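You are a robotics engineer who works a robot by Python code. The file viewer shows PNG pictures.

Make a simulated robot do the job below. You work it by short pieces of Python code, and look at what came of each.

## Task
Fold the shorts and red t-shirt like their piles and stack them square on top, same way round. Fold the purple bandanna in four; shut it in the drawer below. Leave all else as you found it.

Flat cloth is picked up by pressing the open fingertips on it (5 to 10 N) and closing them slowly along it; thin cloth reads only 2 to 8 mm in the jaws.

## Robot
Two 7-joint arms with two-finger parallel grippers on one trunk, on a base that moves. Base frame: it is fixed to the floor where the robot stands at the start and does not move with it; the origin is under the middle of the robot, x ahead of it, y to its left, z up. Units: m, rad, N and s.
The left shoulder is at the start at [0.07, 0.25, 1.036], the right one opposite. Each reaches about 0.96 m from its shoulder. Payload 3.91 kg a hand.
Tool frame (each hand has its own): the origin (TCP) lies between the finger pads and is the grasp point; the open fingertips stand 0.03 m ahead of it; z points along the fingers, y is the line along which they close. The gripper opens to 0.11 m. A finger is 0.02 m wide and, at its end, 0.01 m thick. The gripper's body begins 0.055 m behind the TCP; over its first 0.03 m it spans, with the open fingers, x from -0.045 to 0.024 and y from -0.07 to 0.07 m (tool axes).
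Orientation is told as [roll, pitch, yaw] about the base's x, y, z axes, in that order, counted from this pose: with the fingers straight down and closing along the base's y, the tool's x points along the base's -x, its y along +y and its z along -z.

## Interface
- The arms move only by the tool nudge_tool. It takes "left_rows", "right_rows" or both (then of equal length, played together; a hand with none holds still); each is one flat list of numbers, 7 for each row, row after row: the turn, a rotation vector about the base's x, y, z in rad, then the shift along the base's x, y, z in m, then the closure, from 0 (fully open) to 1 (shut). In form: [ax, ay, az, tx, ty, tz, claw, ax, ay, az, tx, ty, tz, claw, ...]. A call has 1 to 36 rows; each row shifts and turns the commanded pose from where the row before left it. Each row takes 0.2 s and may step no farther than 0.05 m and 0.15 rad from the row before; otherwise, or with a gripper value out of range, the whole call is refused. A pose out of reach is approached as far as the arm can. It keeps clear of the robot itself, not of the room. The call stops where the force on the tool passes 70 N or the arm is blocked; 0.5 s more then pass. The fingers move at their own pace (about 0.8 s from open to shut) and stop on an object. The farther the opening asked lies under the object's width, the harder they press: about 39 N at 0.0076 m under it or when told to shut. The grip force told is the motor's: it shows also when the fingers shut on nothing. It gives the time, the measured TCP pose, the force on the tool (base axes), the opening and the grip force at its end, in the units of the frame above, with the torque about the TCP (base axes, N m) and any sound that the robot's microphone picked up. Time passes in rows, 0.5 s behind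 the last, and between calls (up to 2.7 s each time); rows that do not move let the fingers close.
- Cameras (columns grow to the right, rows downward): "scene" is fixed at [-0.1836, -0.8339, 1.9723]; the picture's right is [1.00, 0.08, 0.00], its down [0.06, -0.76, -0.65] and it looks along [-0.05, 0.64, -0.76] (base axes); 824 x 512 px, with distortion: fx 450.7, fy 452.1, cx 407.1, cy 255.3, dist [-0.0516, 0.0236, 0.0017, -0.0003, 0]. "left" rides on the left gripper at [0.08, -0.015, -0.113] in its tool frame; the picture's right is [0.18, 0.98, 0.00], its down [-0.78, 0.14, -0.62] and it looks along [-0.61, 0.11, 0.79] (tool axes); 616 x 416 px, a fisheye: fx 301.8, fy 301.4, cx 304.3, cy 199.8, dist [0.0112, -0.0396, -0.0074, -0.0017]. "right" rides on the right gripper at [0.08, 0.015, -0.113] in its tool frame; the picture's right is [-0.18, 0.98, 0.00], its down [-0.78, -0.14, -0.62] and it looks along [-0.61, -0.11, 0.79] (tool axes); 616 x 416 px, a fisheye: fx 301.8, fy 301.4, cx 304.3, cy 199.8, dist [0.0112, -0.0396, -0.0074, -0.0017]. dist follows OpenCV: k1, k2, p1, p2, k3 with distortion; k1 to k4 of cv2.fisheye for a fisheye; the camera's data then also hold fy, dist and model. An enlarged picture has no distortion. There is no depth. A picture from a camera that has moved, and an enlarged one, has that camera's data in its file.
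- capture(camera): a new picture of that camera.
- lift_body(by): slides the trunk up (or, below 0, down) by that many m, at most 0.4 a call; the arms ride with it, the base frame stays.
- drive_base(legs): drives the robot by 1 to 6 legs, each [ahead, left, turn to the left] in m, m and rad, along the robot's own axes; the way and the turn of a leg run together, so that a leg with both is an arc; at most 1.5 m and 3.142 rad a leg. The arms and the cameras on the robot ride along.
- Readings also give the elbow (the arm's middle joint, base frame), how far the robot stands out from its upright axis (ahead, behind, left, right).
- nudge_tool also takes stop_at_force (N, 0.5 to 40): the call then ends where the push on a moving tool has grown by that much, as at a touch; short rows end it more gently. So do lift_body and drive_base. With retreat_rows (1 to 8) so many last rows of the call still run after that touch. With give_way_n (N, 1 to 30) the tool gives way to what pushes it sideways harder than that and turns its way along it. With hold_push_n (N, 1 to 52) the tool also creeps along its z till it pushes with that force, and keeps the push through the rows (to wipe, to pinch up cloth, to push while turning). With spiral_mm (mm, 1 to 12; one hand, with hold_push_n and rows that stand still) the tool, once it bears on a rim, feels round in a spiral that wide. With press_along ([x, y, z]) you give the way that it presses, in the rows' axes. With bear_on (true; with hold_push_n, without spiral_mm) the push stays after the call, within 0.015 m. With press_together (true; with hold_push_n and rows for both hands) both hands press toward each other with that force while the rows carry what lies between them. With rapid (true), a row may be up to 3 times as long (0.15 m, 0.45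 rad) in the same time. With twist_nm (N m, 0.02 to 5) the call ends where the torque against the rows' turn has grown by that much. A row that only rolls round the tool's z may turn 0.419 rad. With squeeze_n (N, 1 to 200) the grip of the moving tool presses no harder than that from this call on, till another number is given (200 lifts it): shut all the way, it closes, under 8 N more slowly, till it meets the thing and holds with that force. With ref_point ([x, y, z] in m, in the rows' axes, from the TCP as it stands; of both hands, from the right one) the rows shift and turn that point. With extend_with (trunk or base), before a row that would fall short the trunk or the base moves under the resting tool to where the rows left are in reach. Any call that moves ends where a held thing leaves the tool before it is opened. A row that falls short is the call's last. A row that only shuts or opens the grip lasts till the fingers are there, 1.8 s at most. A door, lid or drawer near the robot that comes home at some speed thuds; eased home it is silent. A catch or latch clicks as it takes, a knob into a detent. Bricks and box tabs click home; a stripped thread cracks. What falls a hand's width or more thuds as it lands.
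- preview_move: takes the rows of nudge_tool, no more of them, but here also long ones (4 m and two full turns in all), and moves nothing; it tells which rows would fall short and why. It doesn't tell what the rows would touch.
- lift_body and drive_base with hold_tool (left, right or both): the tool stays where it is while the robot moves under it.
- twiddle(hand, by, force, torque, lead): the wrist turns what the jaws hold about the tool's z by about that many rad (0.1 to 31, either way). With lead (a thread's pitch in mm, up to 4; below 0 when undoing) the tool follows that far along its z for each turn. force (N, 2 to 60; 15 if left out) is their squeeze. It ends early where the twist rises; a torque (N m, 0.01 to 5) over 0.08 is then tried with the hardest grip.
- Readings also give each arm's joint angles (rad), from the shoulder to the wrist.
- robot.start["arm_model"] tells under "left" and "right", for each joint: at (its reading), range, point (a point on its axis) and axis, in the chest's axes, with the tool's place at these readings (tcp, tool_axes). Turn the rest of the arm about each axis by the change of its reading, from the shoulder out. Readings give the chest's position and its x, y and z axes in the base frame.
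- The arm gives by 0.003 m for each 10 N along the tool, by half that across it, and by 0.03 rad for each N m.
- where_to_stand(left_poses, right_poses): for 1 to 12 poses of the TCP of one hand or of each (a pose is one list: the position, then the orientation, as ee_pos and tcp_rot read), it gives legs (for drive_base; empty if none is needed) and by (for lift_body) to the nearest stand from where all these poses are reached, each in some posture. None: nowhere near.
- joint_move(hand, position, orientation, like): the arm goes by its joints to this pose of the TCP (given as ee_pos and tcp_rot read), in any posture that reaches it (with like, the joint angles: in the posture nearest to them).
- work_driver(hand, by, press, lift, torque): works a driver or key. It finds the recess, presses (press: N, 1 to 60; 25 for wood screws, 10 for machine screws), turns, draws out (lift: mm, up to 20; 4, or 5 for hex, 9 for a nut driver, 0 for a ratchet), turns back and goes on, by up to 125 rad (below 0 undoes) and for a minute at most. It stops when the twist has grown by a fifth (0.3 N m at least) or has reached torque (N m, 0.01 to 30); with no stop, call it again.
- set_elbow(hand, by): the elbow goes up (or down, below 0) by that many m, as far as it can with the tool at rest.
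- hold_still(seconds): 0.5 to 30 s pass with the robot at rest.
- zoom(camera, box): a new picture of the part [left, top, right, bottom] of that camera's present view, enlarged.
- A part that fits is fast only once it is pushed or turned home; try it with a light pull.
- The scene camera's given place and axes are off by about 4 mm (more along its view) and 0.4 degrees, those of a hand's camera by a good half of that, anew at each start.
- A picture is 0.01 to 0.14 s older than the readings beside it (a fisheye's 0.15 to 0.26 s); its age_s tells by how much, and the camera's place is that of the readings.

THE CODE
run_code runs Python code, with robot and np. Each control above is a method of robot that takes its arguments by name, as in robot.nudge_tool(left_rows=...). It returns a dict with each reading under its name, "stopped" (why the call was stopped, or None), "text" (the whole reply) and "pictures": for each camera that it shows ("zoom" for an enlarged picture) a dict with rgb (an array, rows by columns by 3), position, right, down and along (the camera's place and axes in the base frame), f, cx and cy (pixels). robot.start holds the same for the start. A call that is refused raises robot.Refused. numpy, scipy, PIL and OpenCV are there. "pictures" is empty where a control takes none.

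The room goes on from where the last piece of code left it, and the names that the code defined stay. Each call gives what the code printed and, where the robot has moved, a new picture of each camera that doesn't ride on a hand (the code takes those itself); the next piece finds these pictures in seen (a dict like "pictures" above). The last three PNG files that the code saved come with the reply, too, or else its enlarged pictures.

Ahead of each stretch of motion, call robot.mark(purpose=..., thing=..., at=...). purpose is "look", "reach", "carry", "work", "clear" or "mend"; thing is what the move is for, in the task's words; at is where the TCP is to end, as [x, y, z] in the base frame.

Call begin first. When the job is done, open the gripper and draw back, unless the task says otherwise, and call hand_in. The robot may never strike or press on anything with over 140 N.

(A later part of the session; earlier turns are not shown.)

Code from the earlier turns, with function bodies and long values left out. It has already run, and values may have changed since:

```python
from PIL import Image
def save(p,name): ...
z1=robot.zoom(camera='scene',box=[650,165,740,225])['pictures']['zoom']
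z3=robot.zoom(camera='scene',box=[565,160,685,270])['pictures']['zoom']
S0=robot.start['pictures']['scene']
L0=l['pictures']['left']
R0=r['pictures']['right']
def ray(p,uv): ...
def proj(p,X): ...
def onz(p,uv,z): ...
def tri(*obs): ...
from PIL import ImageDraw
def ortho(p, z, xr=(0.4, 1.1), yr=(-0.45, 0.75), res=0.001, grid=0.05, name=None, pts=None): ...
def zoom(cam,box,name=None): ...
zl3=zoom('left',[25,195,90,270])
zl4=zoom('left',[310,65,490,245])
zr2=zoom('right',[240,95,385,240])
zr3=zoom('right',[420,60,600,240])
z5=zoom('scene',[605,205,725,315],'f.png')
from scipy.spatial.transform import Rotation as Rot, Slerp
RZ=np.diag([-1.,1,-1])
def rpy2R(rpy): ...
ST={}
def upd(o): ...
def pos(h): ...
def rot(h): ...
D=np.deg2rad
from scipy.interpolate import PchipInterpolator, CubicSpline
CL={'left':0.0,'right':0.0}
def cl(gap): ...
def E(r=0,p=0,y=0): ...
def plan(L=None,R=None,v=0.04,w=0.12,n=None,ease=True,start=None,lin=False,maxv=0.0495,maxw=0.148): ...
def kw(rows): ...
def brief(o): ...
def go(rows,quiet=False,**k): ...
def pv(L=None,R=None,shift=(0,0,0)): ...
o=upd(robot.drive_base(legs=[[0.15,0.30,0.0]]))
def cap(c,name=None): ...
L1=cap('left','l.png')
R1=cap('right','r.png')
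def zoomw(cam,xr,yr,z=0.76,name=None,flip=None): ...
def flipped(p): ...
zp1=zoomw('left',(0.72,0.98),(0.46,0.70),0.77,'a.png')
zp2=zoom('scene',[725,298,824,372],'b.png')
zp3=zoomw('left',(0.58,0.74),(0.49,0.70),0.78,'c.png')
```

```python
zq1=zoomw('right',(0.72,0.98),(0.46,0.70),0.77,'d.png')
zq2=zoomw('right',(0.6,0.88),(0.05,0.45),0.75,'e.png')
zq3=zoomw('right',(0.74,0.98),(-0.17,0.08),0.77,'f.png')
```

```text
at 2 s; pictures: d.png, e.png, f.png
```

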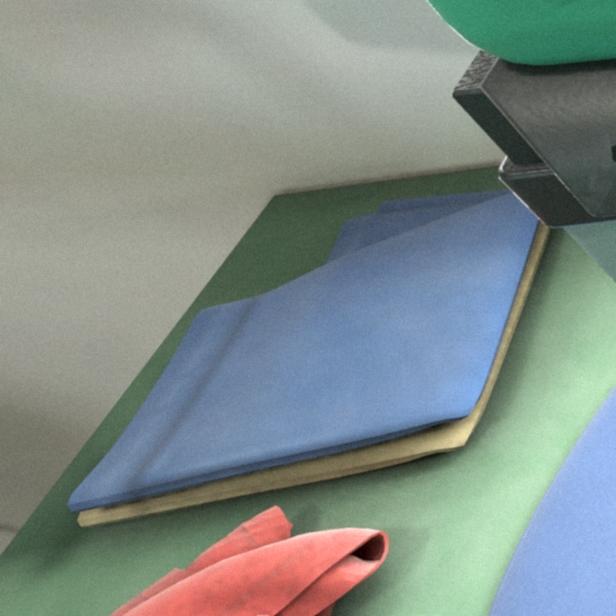

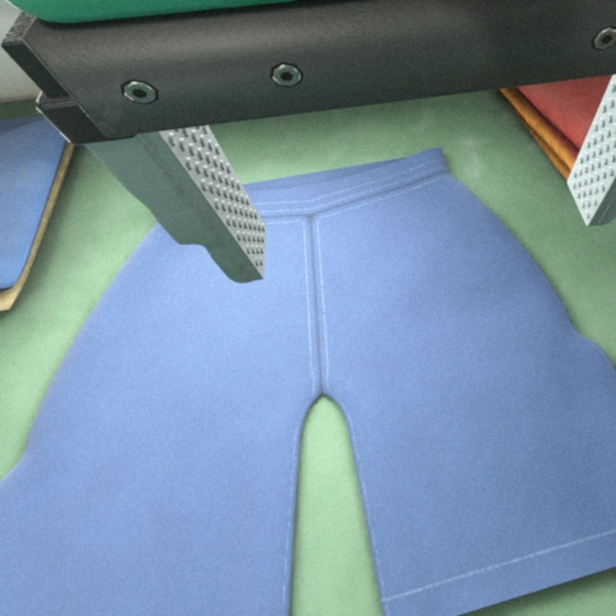

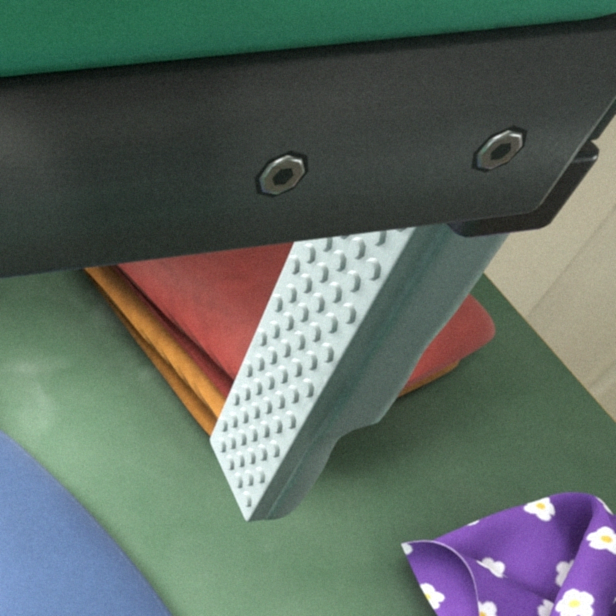

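```python
from scipy.optimize import least_squares
zl3f=flipped(zl3); zr2f=flipped(zr2); zr3f=flipped(zr3); zl4f=flipped(zl4); R1f=flipped(R1); L1f=flipped(L1)
OBS={
'sp_waist_near':[('s',z1,(112,118)),('l',zp1,(73,455)),('r',zq1,(69,503))],
'sp_waist_far':[('s',z1,(374,117)),('l',zp1,(62,229)),('r',zq1,(203,308))],
'sp_fold_near':[('s',z1,(270,391)),('l',zp1,(527,488)),('r',zq1,(468,414))],
'kh_waist_near':[('s',z1,(83,132)),('l',zp1,(42,472)),('r',zq1,(79,521))],
'kh_fold_near':[('s',z1,(219,399)),('l',zp1,(489,522)),('r',zq1,(465,445))],
'sp_hem_far':[('s',z1,(560,197)),('r',zq1,(347,220))],
'T_far_left':[('s',z1,(597,102)),('r',zq1,(274,195))],
'crotch':[('s',z5,(403,249)),('r',zq2,(321,396)),('r',zr3f,(290,123)),('l',L0,(141,145))],
'waistL':[('s',z5,(613,124)),('l',zp3,(515,29)),('r',zr3f,(247,33))],
'hemLo':[('s',z5,(167,40)),('l',L0,(320,61))],
'hemLi':[('s',z5,(226,215)),('l',L0,(152,50)),('r',zr3f,(209,232))],
'hemRi':[('s',z5,(246,270)),('l',L0,(115,53)),('r',zr3f,(268,217))],
'hemRo':[('s',z5,(321,478)),('l',L0,(30,70)),('r',zr3f,(436,181))],
'tp_near_left':[('s',zp2,(140,143)),('l',zl3f,(438,465))],
'tp_collarR':[('s',zp2,(715,303)),('l',zl3f,(332,152))],
'tp_collarL':[('s',zp2,(553,130)),('l',zl3f,(153,168))],
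'band_tip':[('s',zp2,(17,236)),('r',zq3,(402,545)),('r',zr2f,(54,150))],
'T_near_right':[('s',S0,(0,0)),('r',R0,(223,83)),('r',R1f,(573,352))][1:],
'T_near_left':[('s',z3,(246,64)),('l',L0,(511,85))],
}
def corr(p,c):
    q=dict(p); r=Rot.from_rotvec(c[:3])
    for k in('right','down','along'): q[k]=r.apply(p[k])
    q['position']=p['position']+c[3:]; return q
names=list(OBS); X0=np.array([tri(*[(p,uv) for _,p,uv in OBS[n]])[0] for n in names])
ci={'s':0,'l':1,'r':2}
def res(x):
    C=x[:18].reshape(3,6); X=x[18:].reshape(-1,3); r=[]
    for n,Xi in zip(names,X):
        for c,p,uv in OBS[n]:
            q=corr(p,C[ci[c]]); d=ray(q,uv)[0]; e=Xi-q['position']; r+=list((e-d*(e@d))/0.0015)
    r+=list(C[0,:3]/D(0.4))+list(C[0,3:]/0.005)
    for j in(1,2): r+=list(C[j,:3]/D(0.35))+list(C[j,3:]/0.003)
    return np.array(r)
s=least_squares(res,np.r_[np.zeros(18),X0.ravel()],loss='soft_l1')
CC=s.x[:18].reshape(3,6); print(np.rad2deg(CC[:,:3]).round(2),CC[:,3:].round(4))
for n,Xi in zip(names,s.x[18:].reshape(-1,3)): print(n,Xi.round(4),tri(*[(corr(p,CC[ci[c]]),uv) for c,p,uv in OBS[n]])[1])
cs=lambda p:corr(p,CC[0])
print('waistR',onz(corr(zq2,CC[2]),(441,149),0.752))
ortho(cs(z1),0.775,xr=(0.7,1.02),yr=(0.42,0.74),res=0.0005,name='a.png');ortho(cs(zp2),0.785,xr=(0.72,1.04),yr=(-0.22,0.10),res=0.0005,name='b.png');
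```

```text
[[-0.01  0.52  0.22]
 [ 0.09  0.18 -0.3 ]
 [-0.15 -0.19 -0.16]] [[-0.0031  0.0006 -0.0028]
 [-0.0018  0.      0.001 ]
 [ 0.0046 -0.0002 -0.0001]]
sp_waist_near [0.7297 0.6709 0.7702] [0.0006, 0.0011, 0.0015]
sp_waist_far [0.8548 0.6777 0.7725] [0.0002, 0.0, 0.0002]
sp_fold_near [0.747  0.4808 0.77  ] [0.0006, 0.0001, 0.0007]
kh_waist_near [0.7262 0.6811 0.7535] [0.0012, 0.0006, 0.0018]
kh_fold_near [0.7353 0.4898 0.7544] [0.0015, 0.0008, 0.0008]
sp_hem_far [0.9359 0.6398 0.7594] [0.0002, 0.0002]
T_far_left [0.9997 0.7407 0.7386] [0.0002, 0.0002]
crotch [0.6334 0.2527 0.7445] [0.0014, 0.001, 0.0023, 0.0018]
waistL [0.8271 0.3902 0.7566] [0.0033, 0.0031, 0.0012]
hemLo [0.4985 0.4677 0.7519] [0.0004, 0.0004]
hemLi [0.5036 0.2765 0.7486] [0.0011, 0.0009, 0.0019]
hemRi [0.507  0.2211 0.7468] [0.0007, 0.0001, 0.0008]
hemRo [0.5123 0.0295 0.7502] [0.0006, 0.0002, 0.0006]
tp_near_left [ 0.7606 -0.0093  0.7764] [0.0007, 0.0007]
tp_collarR [ 0.9748 -0.0767  0.7785] [0.0001, 0.0001]
tp_collarL [0.9503 0.0125 0.7749] [0.0001, 0.0001]
band_tip [ 0.6993 -0.0511  0.758 ] [0.0012, 0.0006, 0.0015]
T_near_right [ 0.4879 -0.2222  0.7445] [0.0008, 0.0008]
T_near_left [0.4566 0.7146 0.7437] [0.0004, 0.0004]
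waistR [[0.83681088 0.12323983 0.752     ]]
at 2 s; pictures: a.png, b.png
```

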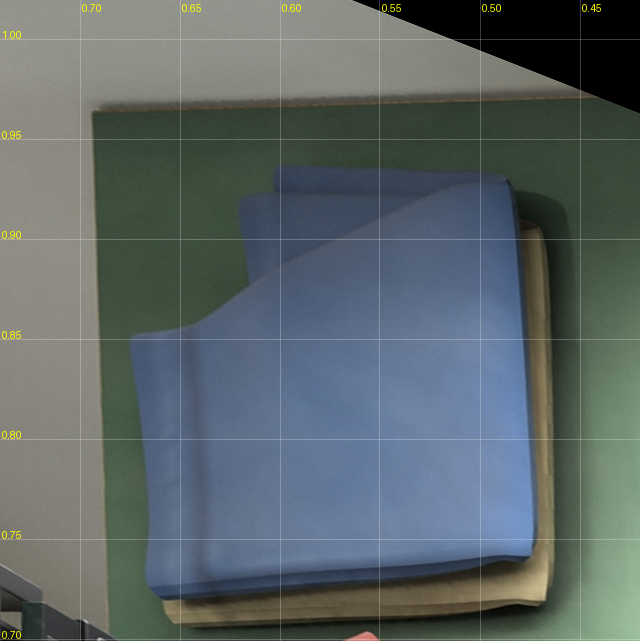

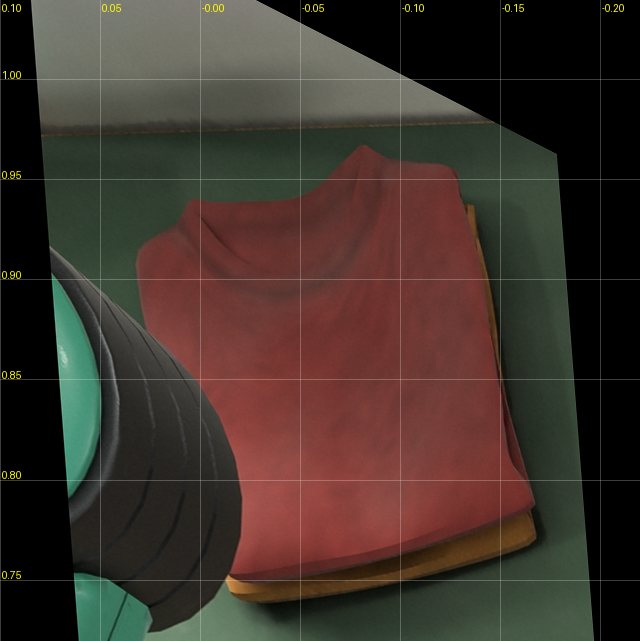

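```python
TZ=0.742
robot.mark(purpose='reach',thing='shorts',at=[0.812,0.361,0.776])
rows=plan(L=[([0.80,0.40,0.88],E(0,0,1.5),cl(0.05)),([0.812,0.361,0.805],None,cl(0.04))],
          R=[([0.53,0.41,0.88],E(0,0,1.5),cl(0.05)),([0.515,0.442,0.805],None,cl(0.04))])
print(len(rows['left']))
o=go(rows)
def tips(h):
    p=pos(h); R=rot(h).as_matrix()@RZ; g=ST[h+'_finger_gap']/2
    return np.array([p+R@np.array([sx*0.01,sy*g,0.03]) for sy in(1,-1) for sx in(1,-1)])
def draw(p,pts,name,col=(255,255,0)):
    I=Image.fromarray(np.asarray(p['rgb']).astype(np.uint8)); d=ImageDraw.Draw(I)
    for u,v in proj(p,pts): d.ellipse([u-3,v-3,u+3,v+3],outline=col)
    I.save(name)
for h,n in(('left','a.png'),('right','b.png')):
    p=pos(h); q=zoomw(h,(p[0]-0.05,p[0]+0.05),(p[1]-0.07,p[1]+0.07),0.75)
    t=tips(h); t2=t.copy(); t2[:,2]=TZ+0.006; draw(q,np.r_[t,t2],n)
```

```text
14
t 6.2 stop=None
 L p=[0.8117, 0.3617, 0.8053] rpy=[-0.3, 0.2, 1.4] F=[0.1, -0.2, 0.2] gap=0.0409 gf=0.1 elb=[0.61, 0.66, 1.09]
 R p=[0.5147, 0.443, 0.8054] rpy=[0.1, 0.2, 1.4] F=[-0.4, 0.2, -0.2] gap=0.0409 gf=0.0 elb=[0.62, 0.09, 1.06]
at 6 s; pictures: scene, a.png, b.png
```

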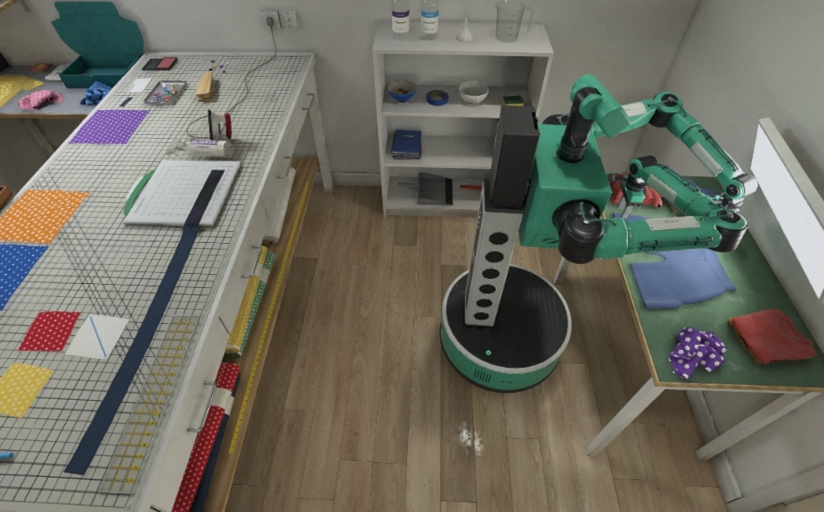

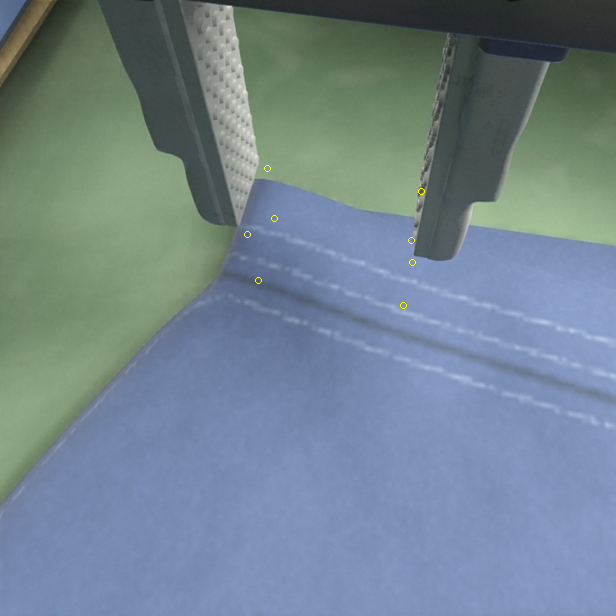

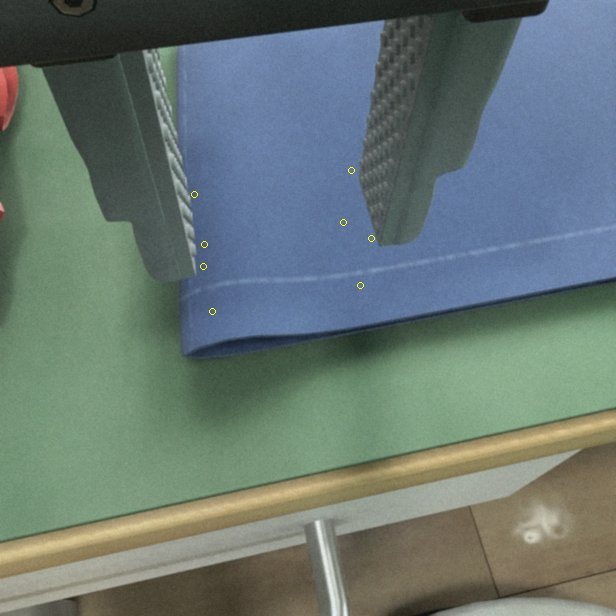

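```python
def rowsof(d,n,c0=None,c1=None):
    out={}
    for h,v in d.items():
        a=CL[h] if c0 is None else c0; b=a if c1 is None else c1
        out[h]=np.array([np.r_[0,0,0,np.array(v,float)/n,a+(b-a)*(i+1)/n] for i in range(n)])
    return out
robot.mark(purpose='reach',thing='shorts',at=[0.812,0.361,0.774])
o=go(rowsof({'left':[0,0,-0.036],'right':[-0.002,0,-0.036]},7),stop_at_force=4)
```

```text
t 8.4 stop=stopped in row 7 (right hand): the force on the tool changed by as much as was asked; the commanded pose now lies on the row's line, as far along as the tool got
 L p=[0.8115, 0.3617, 0.7711] rpy=[-0.3, 0.2, 1.4] F=[0.2, 0.0, 1.0] gap=0.0400 gf=0.1 elb=[0.61, 0.66, 1.07]
 R p=[0.5126, 0.4423, 0.7723] rpy=[0.0, 0.3, 1.4] F=[0.4, 0.2, 1.8] gap=0.0381 gf=0.6 elb=[0.62, 0.1, 1.04]
at 8 s; pictures: scene
```

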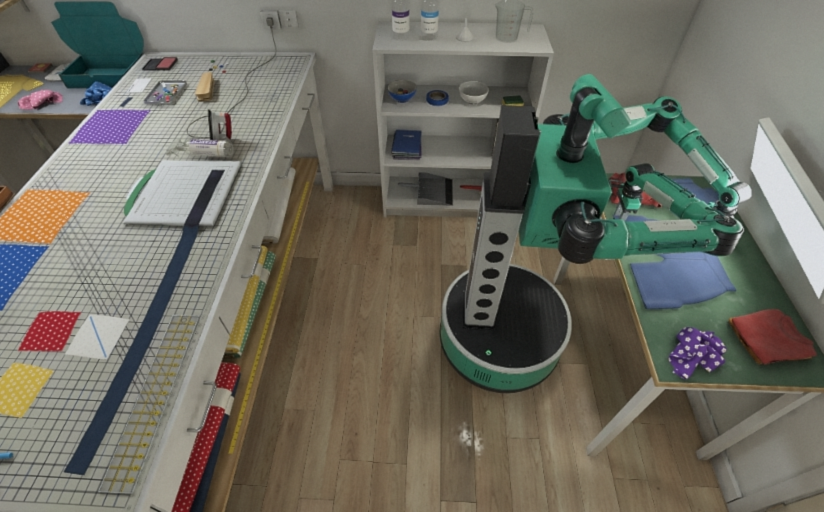

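```python
def cat(*rs): return {h:np.vstack([r[h] for r in rs]) for h in rs[0]}
def pinch(d,F=7,n=8,pre=3,post=2,**k):
    z={h:[0,0,0] for h in d}
    r=cat(rowsof(z,pre),rowsof(d,n,None,1.0),rowsof(z,post,1.0,1.0))
    return go(r,hold_push_n=F,**k)
o=pinch({'left':[0,-0.014,0],'right':[0,-0.014,0]})
for h,n in(('left','a.png'),('right','b.png')):
    p=pos(h); q=zoomw(h,(p[0]-0.05,p[0]+0.05),(p[1]-0.06,p[1]+0.06),0.75,n)
```

```text
t 11.2 stop=None
 L p=[0.8117, 0.3481, 0.7697] rpy=[-0.1, 0.0, 1.2] F=[-1.6, 2.0, 7.1] gap=0.0077 gf=16.3 elb=[0.61, 0.64, 1.07]
 R p=[0.513, 0.4291, 0.7722] rpy=[0.0, -0.3, 1.6] F=[1.4, 2.2, 7.4] gap=0.0037 gf=16.0 elb=[0.62, 0.08, 1.04]
at 11 s; pictures: scene, a.png, b.png
```

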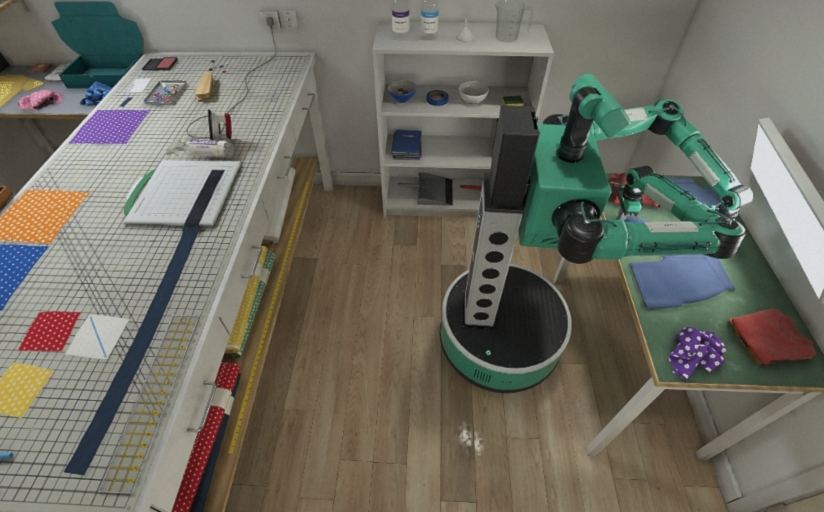

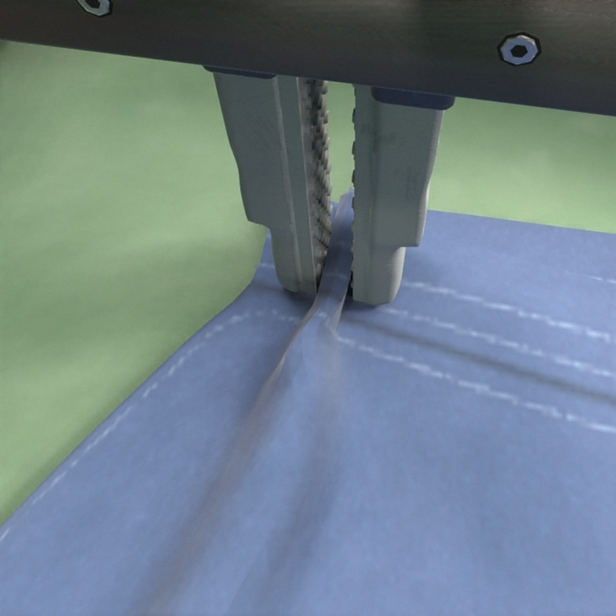

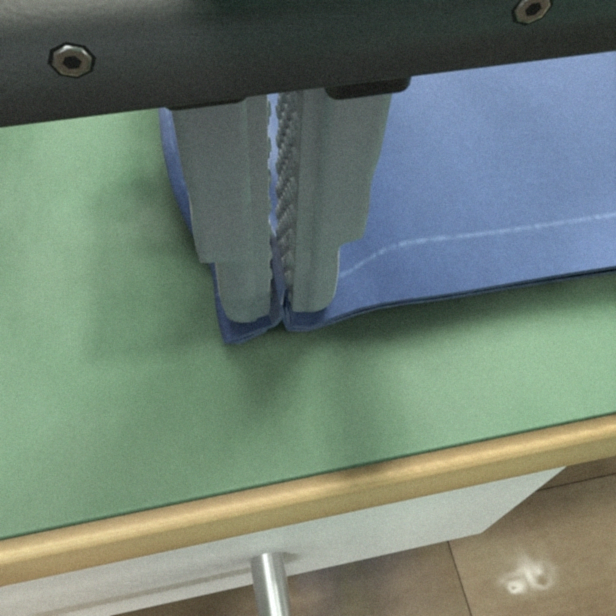

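```python
def tcp(tip,R): return np.array(tip,float)-0.03*R.apply([0,0,-1.])
def tip(h): return pos(h)+0.03*rot(h).apply([0,0,-1.])
def arc(h,end,H,Rend,n=8,c=None):
    a=tip(h); b=np.array(end,float); sl=Slerp([0,1],Rot.concatenate([rot(h),Rend])); wp=[]
    for i in range(1,n+1):
        th=np.pi*i/n; s=(1-np.cos(th))/2; s=0.75*s+0.25*i/n
        t=a+(b-a)*s+np.array([0,0,H*np.sin(th)]); R=sl(i/n); wp.append((tcp(t,R),R,c))
    return wp
Lw=arc('left',[0.816,0.166,0.764],0.058,E(30,-12,1.5)); Rw=arc('right',[0.524,0.072,0.768],0.125,E(40,0,1.5))
o=pv(L=Lw,R=Rw)
if 'every row is in reach' in o['text']:
    robot.mark(purpose='work',thing='shorts',at=Lw[-1][0].tolist())
    rows=plan(L=Lw,R=Rw,v=0.028); print(len(rows['left'])); o=go(rows)
    za=zoom('scene',[610,205,760,325],'a.png'); cap('left','l.png'); cap('right','r.png')
```

```text
left hand would fall short: row 8 (row 8: joint 2 at its end (1 is at the shoulder); short by 0.009 m and 0.017 rad; no clear posture reaches the last pose from here; it does with the base 0.0 m ahead and -0.1 to the left; it does with the tool turned by [-0.262, 0.0, -0.052] rad about the base axes; with extend_with the robot looks for a place from which the rows are in reach)
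at 11 s; pictures: scene
```

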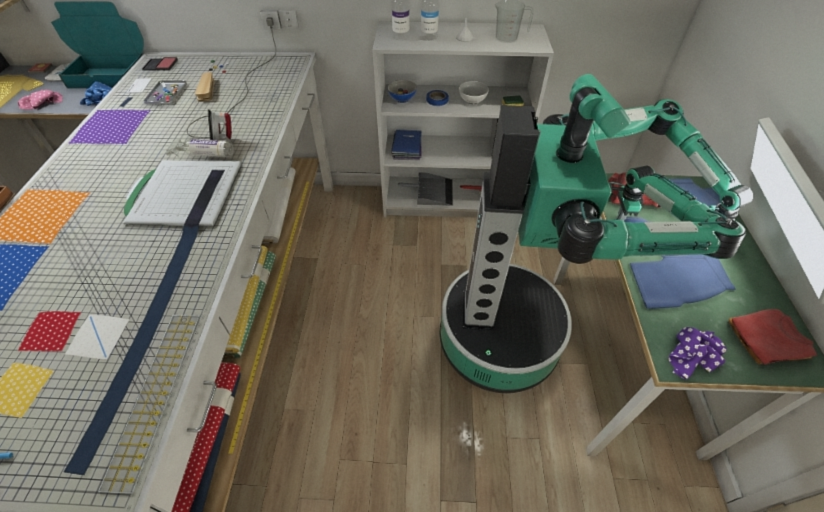

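```python
Lw=arc('left',[0.816,0.166,0.763],0.058,E(22,-14,1.5)); Rw=arc('right',[0.524,0.072,0.768],0.125,E(40,0,1.5))
o=pv(L=Lw,R=Rw)
if 'every row is in reach' in o['text']:
    robot.mark(purpose='work',thing='shorts',at=Lw[-1][0].tolist())
    rows=plan(L=Lw,R=Rw,v=0.028); print(len(rows['left'])); o=go(rows)
    za=zoom('scene',[610,205,760,325],'a.png'); cap('left','l.png'); cap('right','r.png')
```

```text
every row is in reach
19
t 15.4 stop=None
 L p=[0.8099, 0.152, 0.7861] rpy=[21.8, -14.0, 1.5] F=[-1.6, -1.0, 0.0] gap=0.0064 gf=12.1 elb=[0.59, 0.39, 1.06]
 R p=[0.525, 0.0506, 0.7886] rpy=[39.9, 0.3, 1.7] F=[1.5, 1.9, -0.7] gap=0.0035 gf=15.7 elb=[0.29, -0.34, 1.01]
at 16 s; pictures: scene, a.png, l.png, r.png
```

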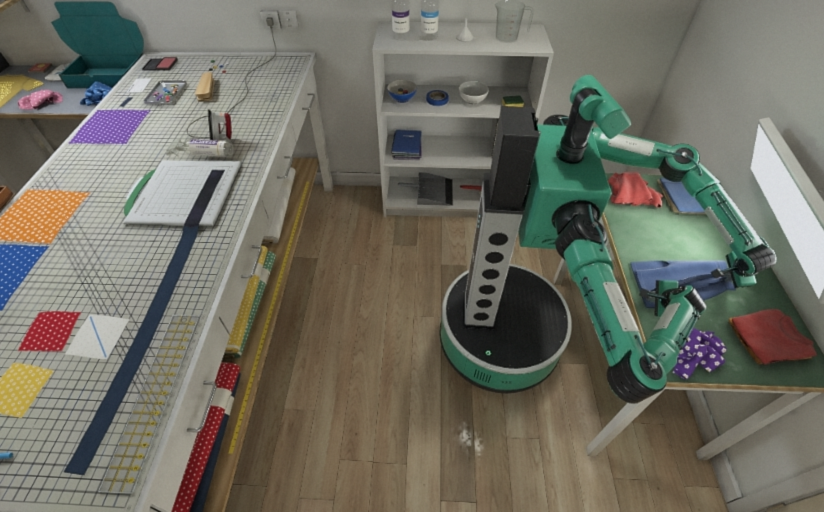

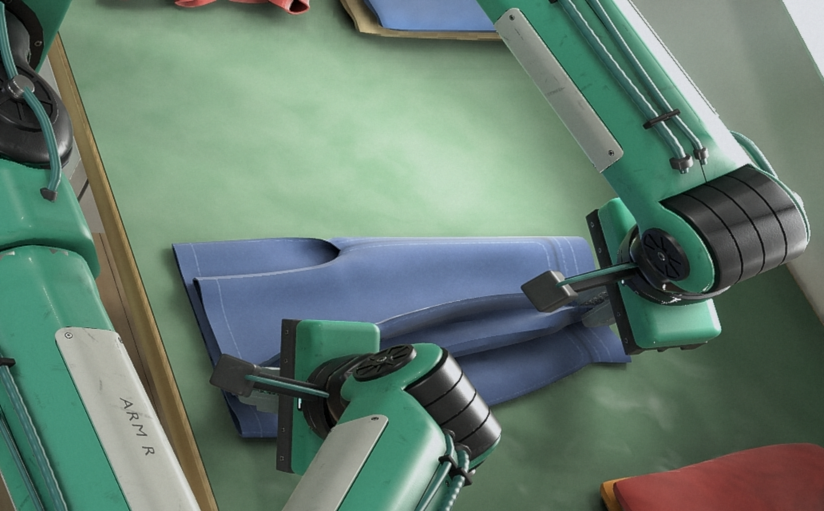

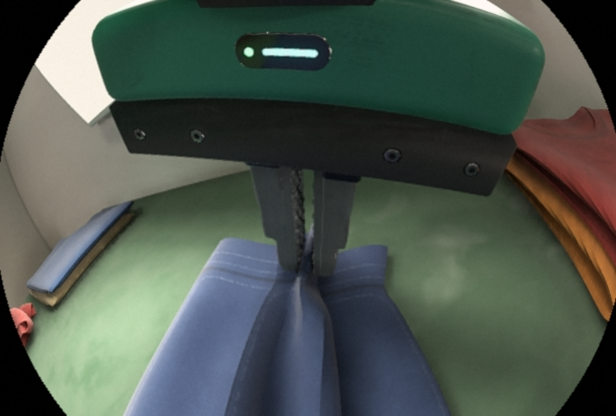

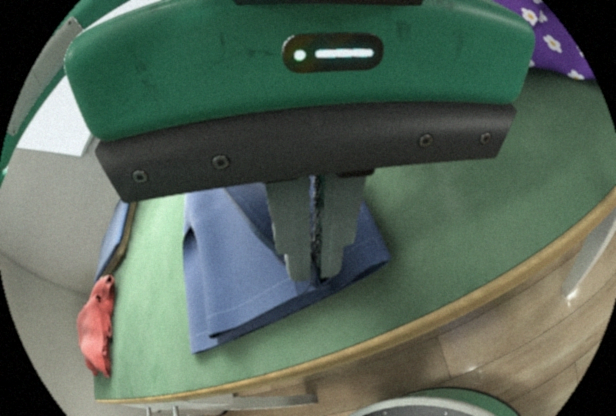

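```python
a=zoomw('left',(0.72,0.86),(0.07,0.26),0.75,'a.png')
b=zoomw('right',(0.49,0.66),(0.02,0.26),0.75,'b.png')
c=zoom('scene',[640,250,745,315],'c.png')
```

```text
at 16 s; pictures: a.png, b.png, c.png
```

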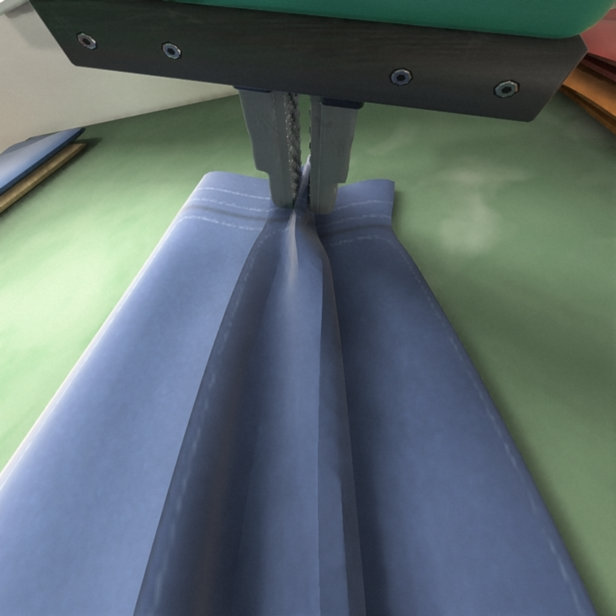

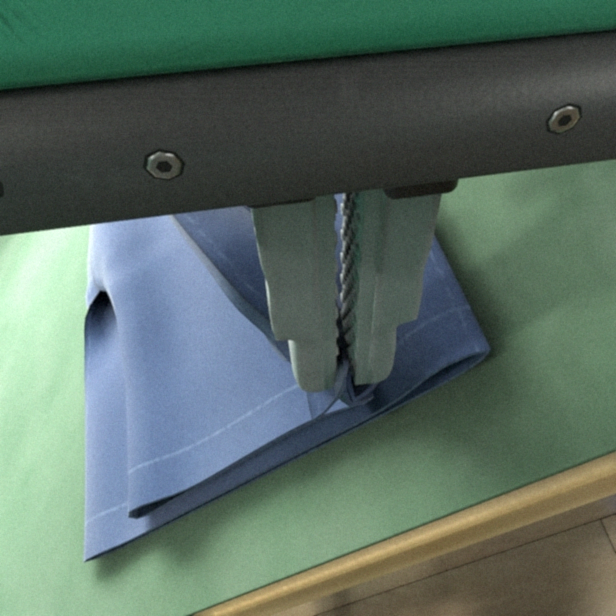

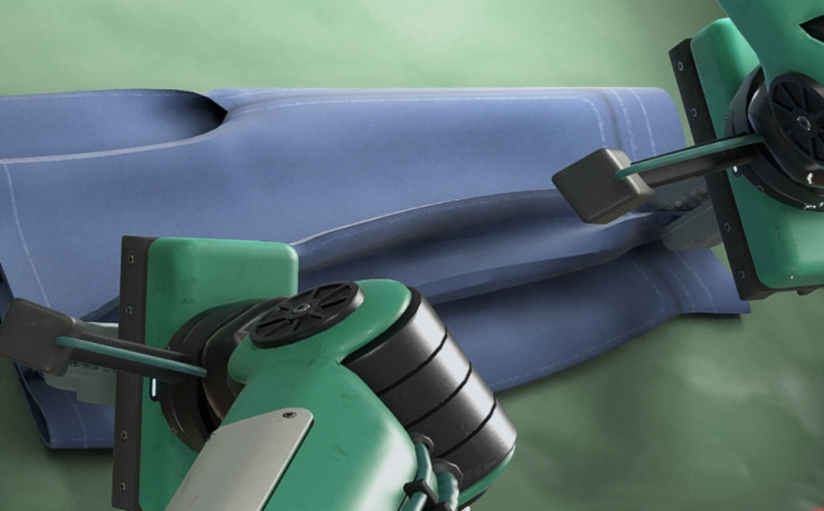

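```python
cr=lambda p:corr(p,CC[2]); clf=lambda p:corr(p,CC[1])
print('upper inner hem',tri((cr(b),(130,515)),(cs(za),(195,278))))
print('lower inner hem',tri((cr(b),(86,560)),(cs(za),(173,244))))
print('crotch',tri((cr(b),(103,291)),(cs(c),(227,113))))
print('waist fold',tri((clf(a),(207,173)),(cs(c),(668,88))))
print('waist lower outer',tri((clf(a),(394,181)),(cs(c),(750,313))))
print('lower outer hem',tri((cr(b),(490,350)),(cs(c),(50,447))))
ortho(cs(za),0.75,xr=(0.47,0.87),yr=(-0.02,0.32),res=0.0005,name='a.png');
ortho(cr(b),0.75,xr=(0.47,0.72),yr=(-0.02,0.32),res=0.0005,name='b.png',pts=[tip('right')]);
d=zoomw('right',(0.50,0.56),(0.03,0.13),0.76,'c.png')
```

```text
upper inner hem (array([0.5142, 0.1842, 0.7549]), [0.0009, 0.0009])
lower inner hem (array([0.509 , 0.2264, 0.7469]), [0.0004, 0.0004])
crotch (array([0.6389, 0.22  , 0.7565]), [0.0005, 0.0005])
waist fold (array([0.8548, 0.2603, 0.7453]), [0.0004, 0.0004])
waist lower outer (array([0.8355, 0.1251, 0.7498]), [0.0016, 0.0016])
lower outer hem (array([0.5145, 0.0318, 0.7496]), [0.0011, 0.0011])
at 16 s; pictures: a.png, b.png, c.png
```

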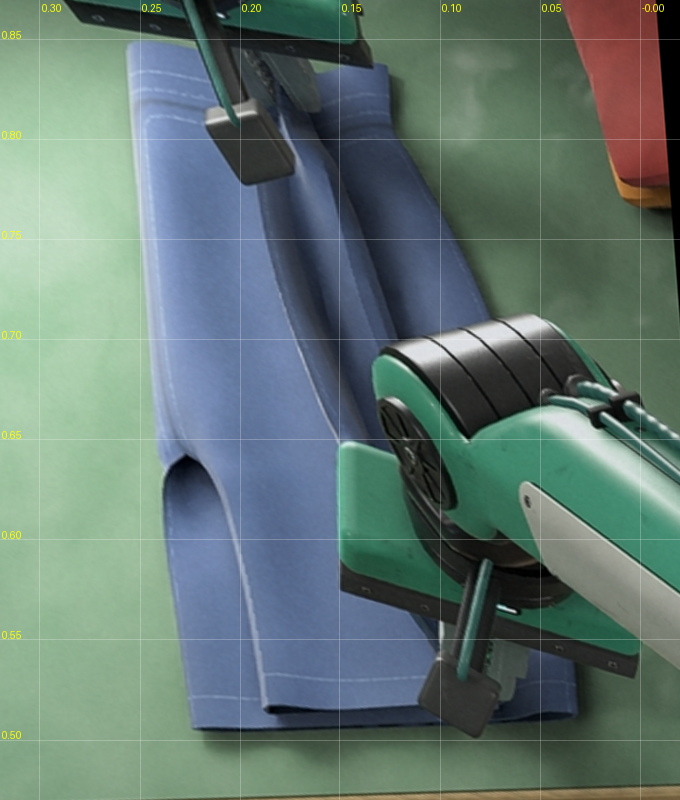

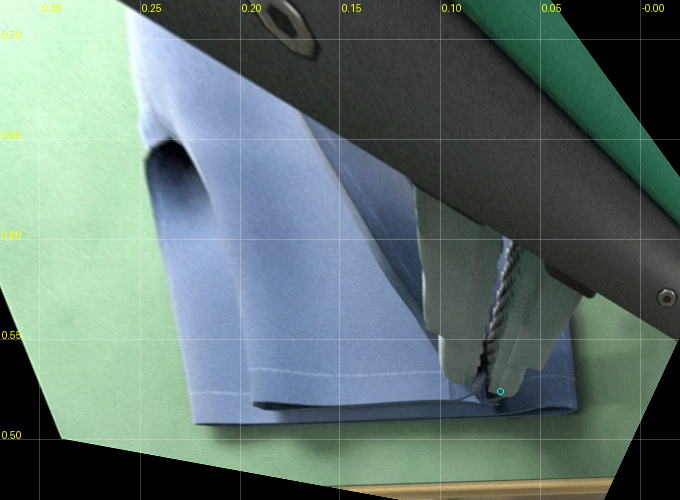

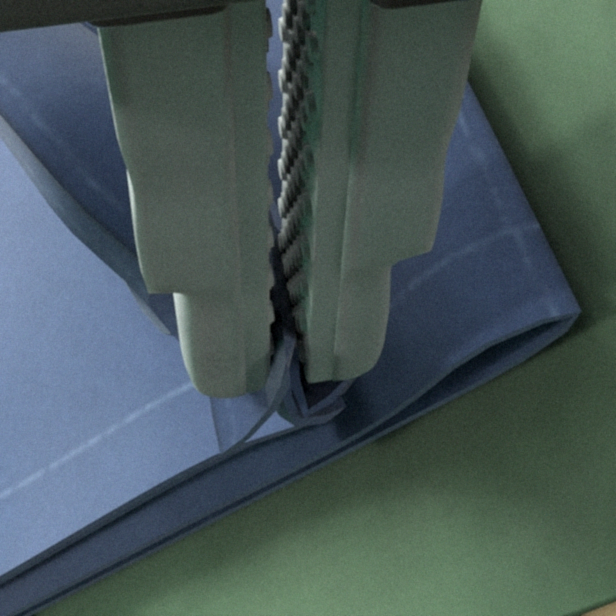

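```python
def tw(t,R,c=None): return (tcp(t,R),R,c)
RL=E(15,-10,1.5); RR=E(25,0,1.5)
Lw=[tw([0.8155,0.195,0.79],E(18,-12,1.5)),tw([0.815,0.235,0.815],RL)]
Rw=[tw([0.522,0.15,0.835],E(32,0,1.5)),tw([0.519,0.235,0.892],RR)]
robot.mark(purpose='mend',thing='shorts',at=Rw[-1][0].tolist())
o=go(plan(L=Lw,R=Rw,v=0.028))
za=zoom('scene',[610,205,760,325],'a.png'); b=zoomw('right',(0.49,0.70),(0.10,0.32),0.75,'b.png'); a=zoomw('left',(0.74,0.86),(0.12,0.30),0.75,'c.png')
```

```text
t 18.7 stop=None
 L p=[0.8107, 0.2295, 0.8435] rpy=[15.3, -9.9, 2.0] F=[-0.6, -0.3, 0.1] gap=0.0064 gf=12.3 elb=[0.62, 0.5, 1.1]
 R p=[0.5186, 0.2243, 0.9191] rpy=[25.0, -0.1, 1.4] F=[0.4, 0.9, -0.8] gap=0.0035 gf=15.3 elb=[0.51, -0.22, 1.06]
at 20 s; pictures: scene, a.png, b.png, c.png
```

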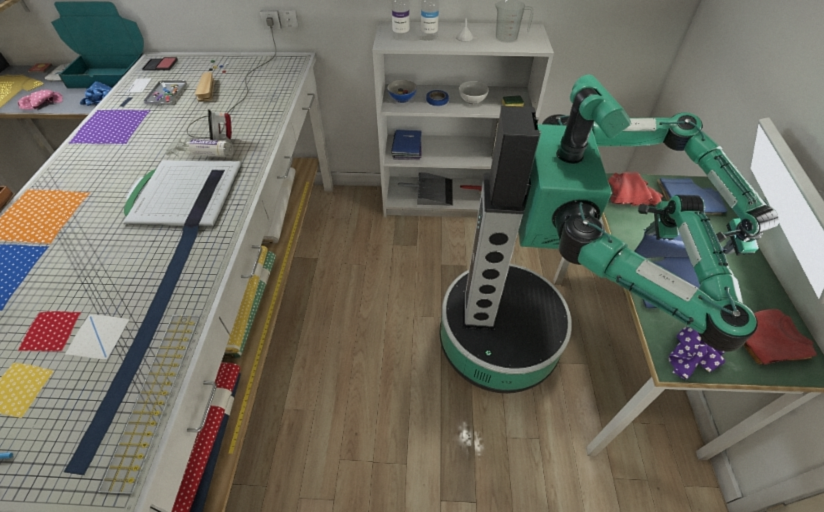

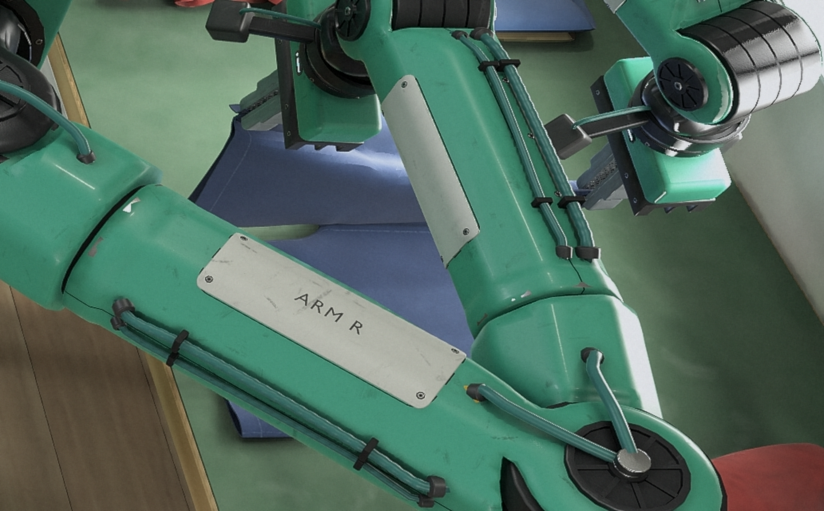

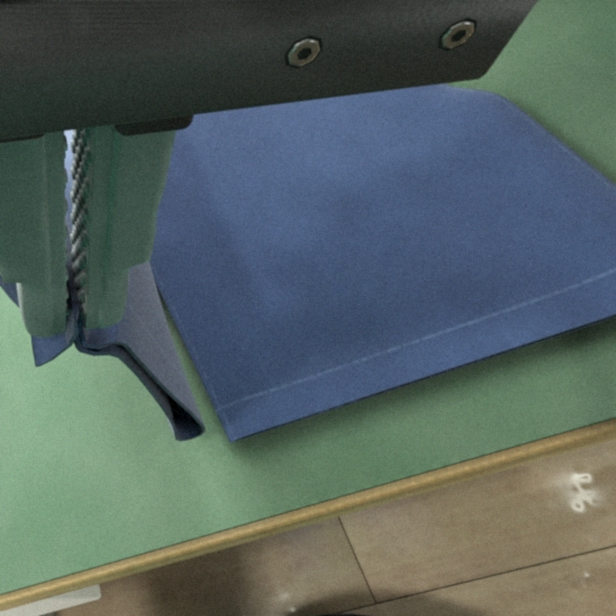

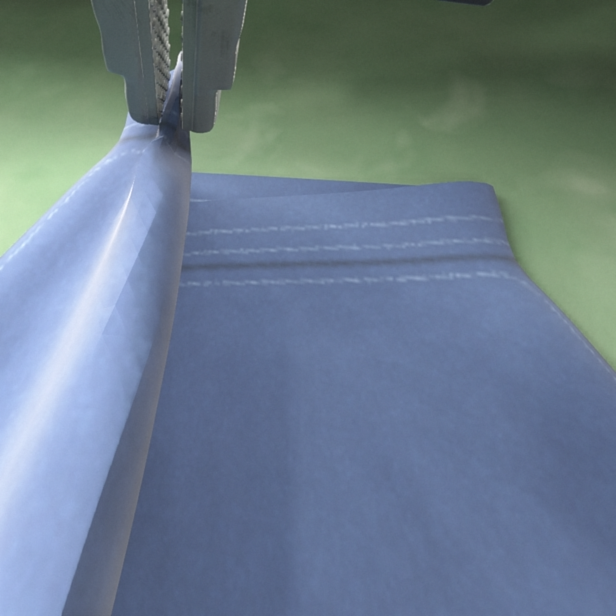

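```python
Xc,e=tri((cr(b),(190,436)),(cs(za),(189,199))); print(Xc,e,tip('right'),tip('left'))
print('lower inner',onz(cr(b),(235,440),0.746))
```

```text
[0.5023 0.2316 0.7984] [0.0015, 0.0015] [0.51833767 0.23696691 0.89190661] [0.81540114 0.23758463 0.81499495]
lower inner [[0.50727215 0.22300805 0.746     ]]
at 20 s; pictures: none, as the robot has not moved
```

```python
print(tri((cr(b),(190,436)),(cs(za),(175,225))))
print(tri((cr(b),(202,432)),(cs(za),(175,225))))
for z in (0.745,0.755,0.765,0.775): print(z,onz(cr(b),(190,436),z).round(4),np.linalg.norm(onz(cr(b),(190,436),z)-tip('right')).round(3))
e=zoom('scene',[630,215,700,275],'a.png')
```

```text
(array([0.5116, 0.2409, 0.7541]), [0.0006, 0.0006])
(array([0.5089, 0.2344, 0.7611]), [0.0018, 0.0018])
0.745 [[0.5145 0.2425 0.745 ]] 0.147
0.755 [[0.5119 0.2405 0.755 ]] 0.137
0.765 [[0.5094 0.2386 0.765 ]] 0.127
0.775 [[0.5069 0.2367 0.775 ]] 0.117
at 20 s; pictures: a.png
```

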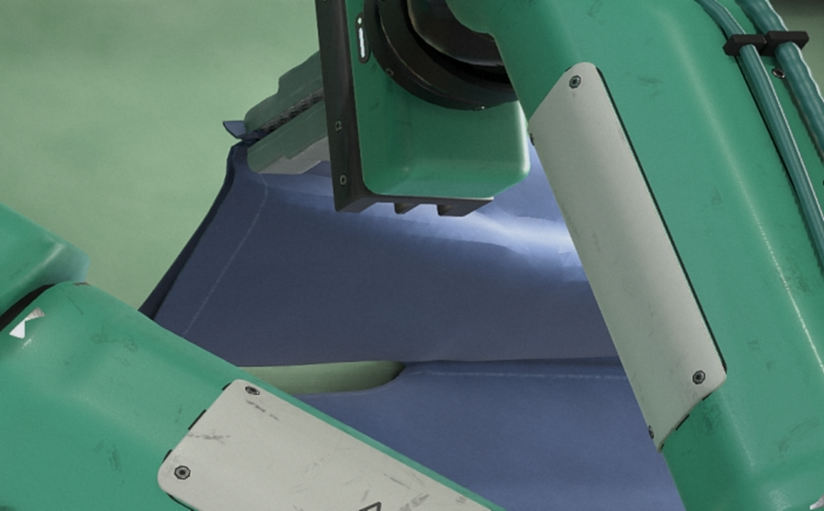

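```python
Lw=[tw([0.8155,0.229,0.812],E(15,-10,1.5)),tw([0.8155,0.21,0.80],E(17,-11,1.5)),tw([0.816,0.186,0.781],E(20,-13,1.5)),tw([0.816,0.167,0.763],E(22,-14,1.5))]
Rw=[tw([0.518,0.221,0.885],E(26,0,1.5)),tw([0.519,0.181,0.850],E(32,0,1.5)),tw([0.520,0.132,0.803],E(40,0,1.5)),tw([0.521,0.090,0.768],E(45,0,1.5))]
robot.mark(purpose='work',thing='shorts',at=Rw[-1][0].tolist())
o=go(plan(L=Lw,R=Rw,v=0.022))
za=zoom('scene',[610,205,760,325],'a.png'); b=zoomw('right',(0.49,0.66),(0.02,0.26),0.75,'b.png'); a=zoomw('left',(0.72,0.86),(0.07,0.26),0.75,'c.png')
```

```text
t 22.2 stop=None
 L p=[0.8093, 0.1548, 0.7889] rpy=[22.0, -14.0, 1.2] F=[-1.3, -0.2, 0.0] gap=0.0064 gf=11.4 elb=[0.59, 0.4, 1.06]
 R p=[0.5217, 0.0682, 0.7889] rpy=[44.9, 0.4, 1.3] F=[1.0, 1.8, -1.1] gap=0.0035 gf=15.5 elb=[0.29, -0.34, 1.01]
at 23 s; pictures: scene, a.png, b.png, c.png
```

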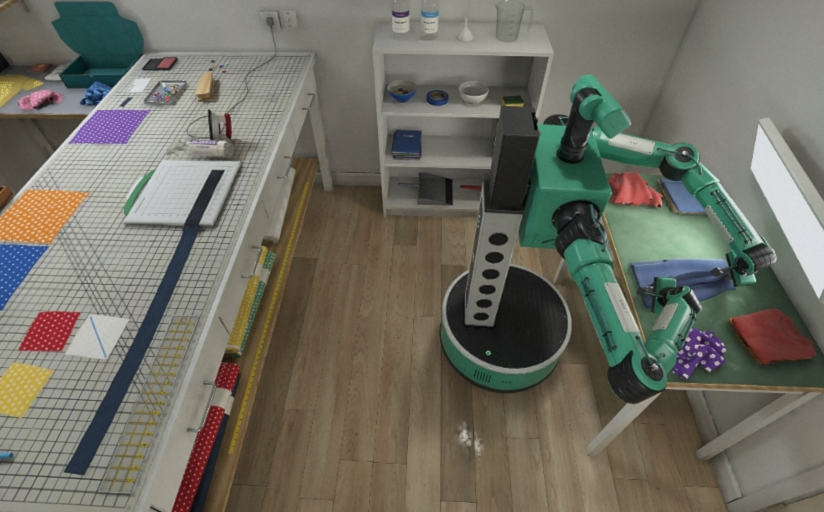

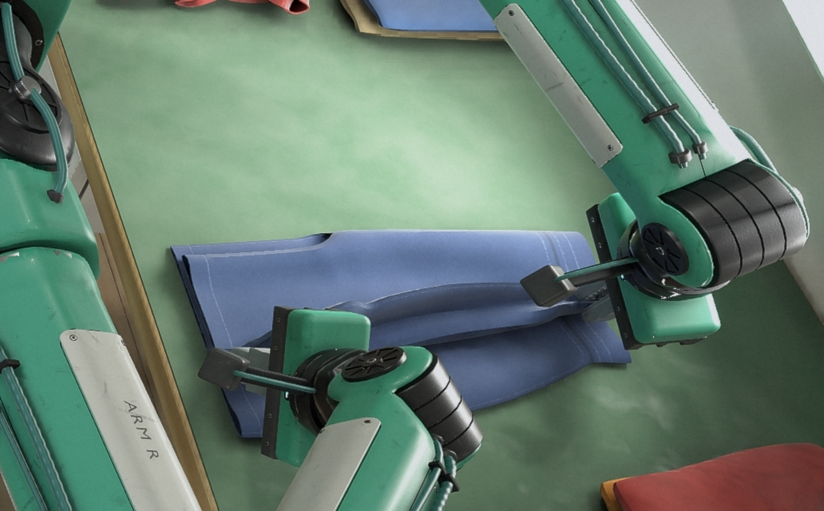

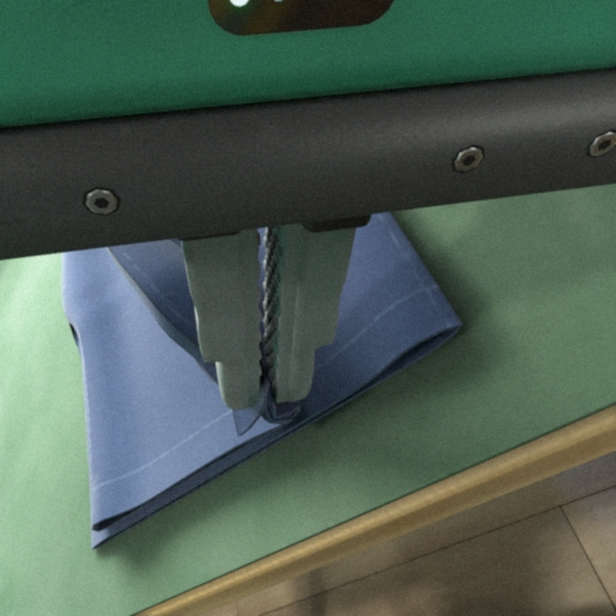

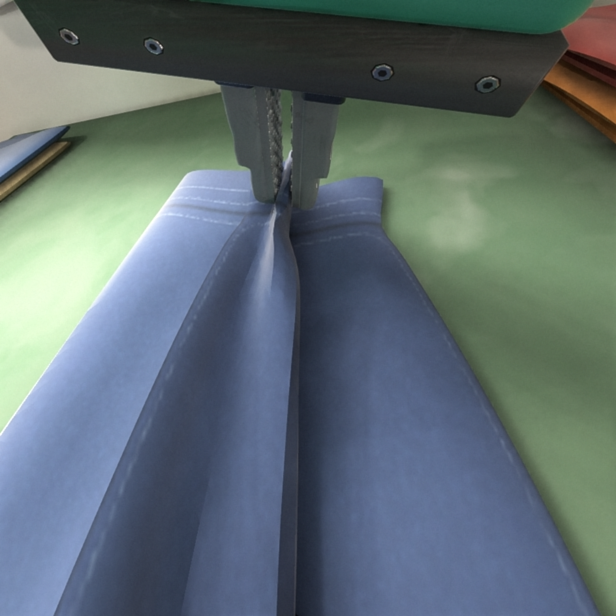

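```python
robot.mark(purpose='clear',thing='shorts',at=[0.57,0.04,0.90])
g=cl(0.032)
r1=rowsof({'left':[0,-0.002,0.002],'right':[0,-0.004,0.004]},3,g,g)
st={h:(pos(h)+r1[h][:,3:6].sum(0),rot(h),g) for h in r1}
Lw=[tw([0.816,0.14,0.765],E(14,-12,1.5)),tw([0.816,0.112,0.768],E(5,-10,1.5)),tw([0.79,0.15,0.86],E(0,-5,-10))]
Rw=[tw([0.521,0.06,0.772],E(38,0,1.5)),tw([0.521,0.028,0.775],E(28,0,1.5)),tw([0.545,0.02,0.87],E(8,0,-10))]
o=pv(L=Lw,R=Rw)
if 'every row is in reach' in o['text']:
    o=go(cat(r1,plan(L=Lw,R=Rw,v=0.025,start=st)))
    za=zoom('scene',[610,205,760,325],'a.png'); cap('left','l.png'); cap('right','r.png')
```

```text
every row is in reach
t 25.5 stop=None
 L p=[0.7878, 0.1504, 0.8911] rpy=[-0.1, -4.9, -10.1] F=[0.0, -0.8, 0.2] gap=0.0323 gf=0.1 elb=[0.61, 0.49, 1.11]
 R p=[0.5442, 0.0167, 0.9001] rpy=[8.1, -0.2, -9.9] F=[0.1, 0.5, 0.0] gap=0.0317 gf=0.1 elb=[0.36, -0.33, 1.04]
at 25 s; pictures: scene, a.png, l.png, r.png
```

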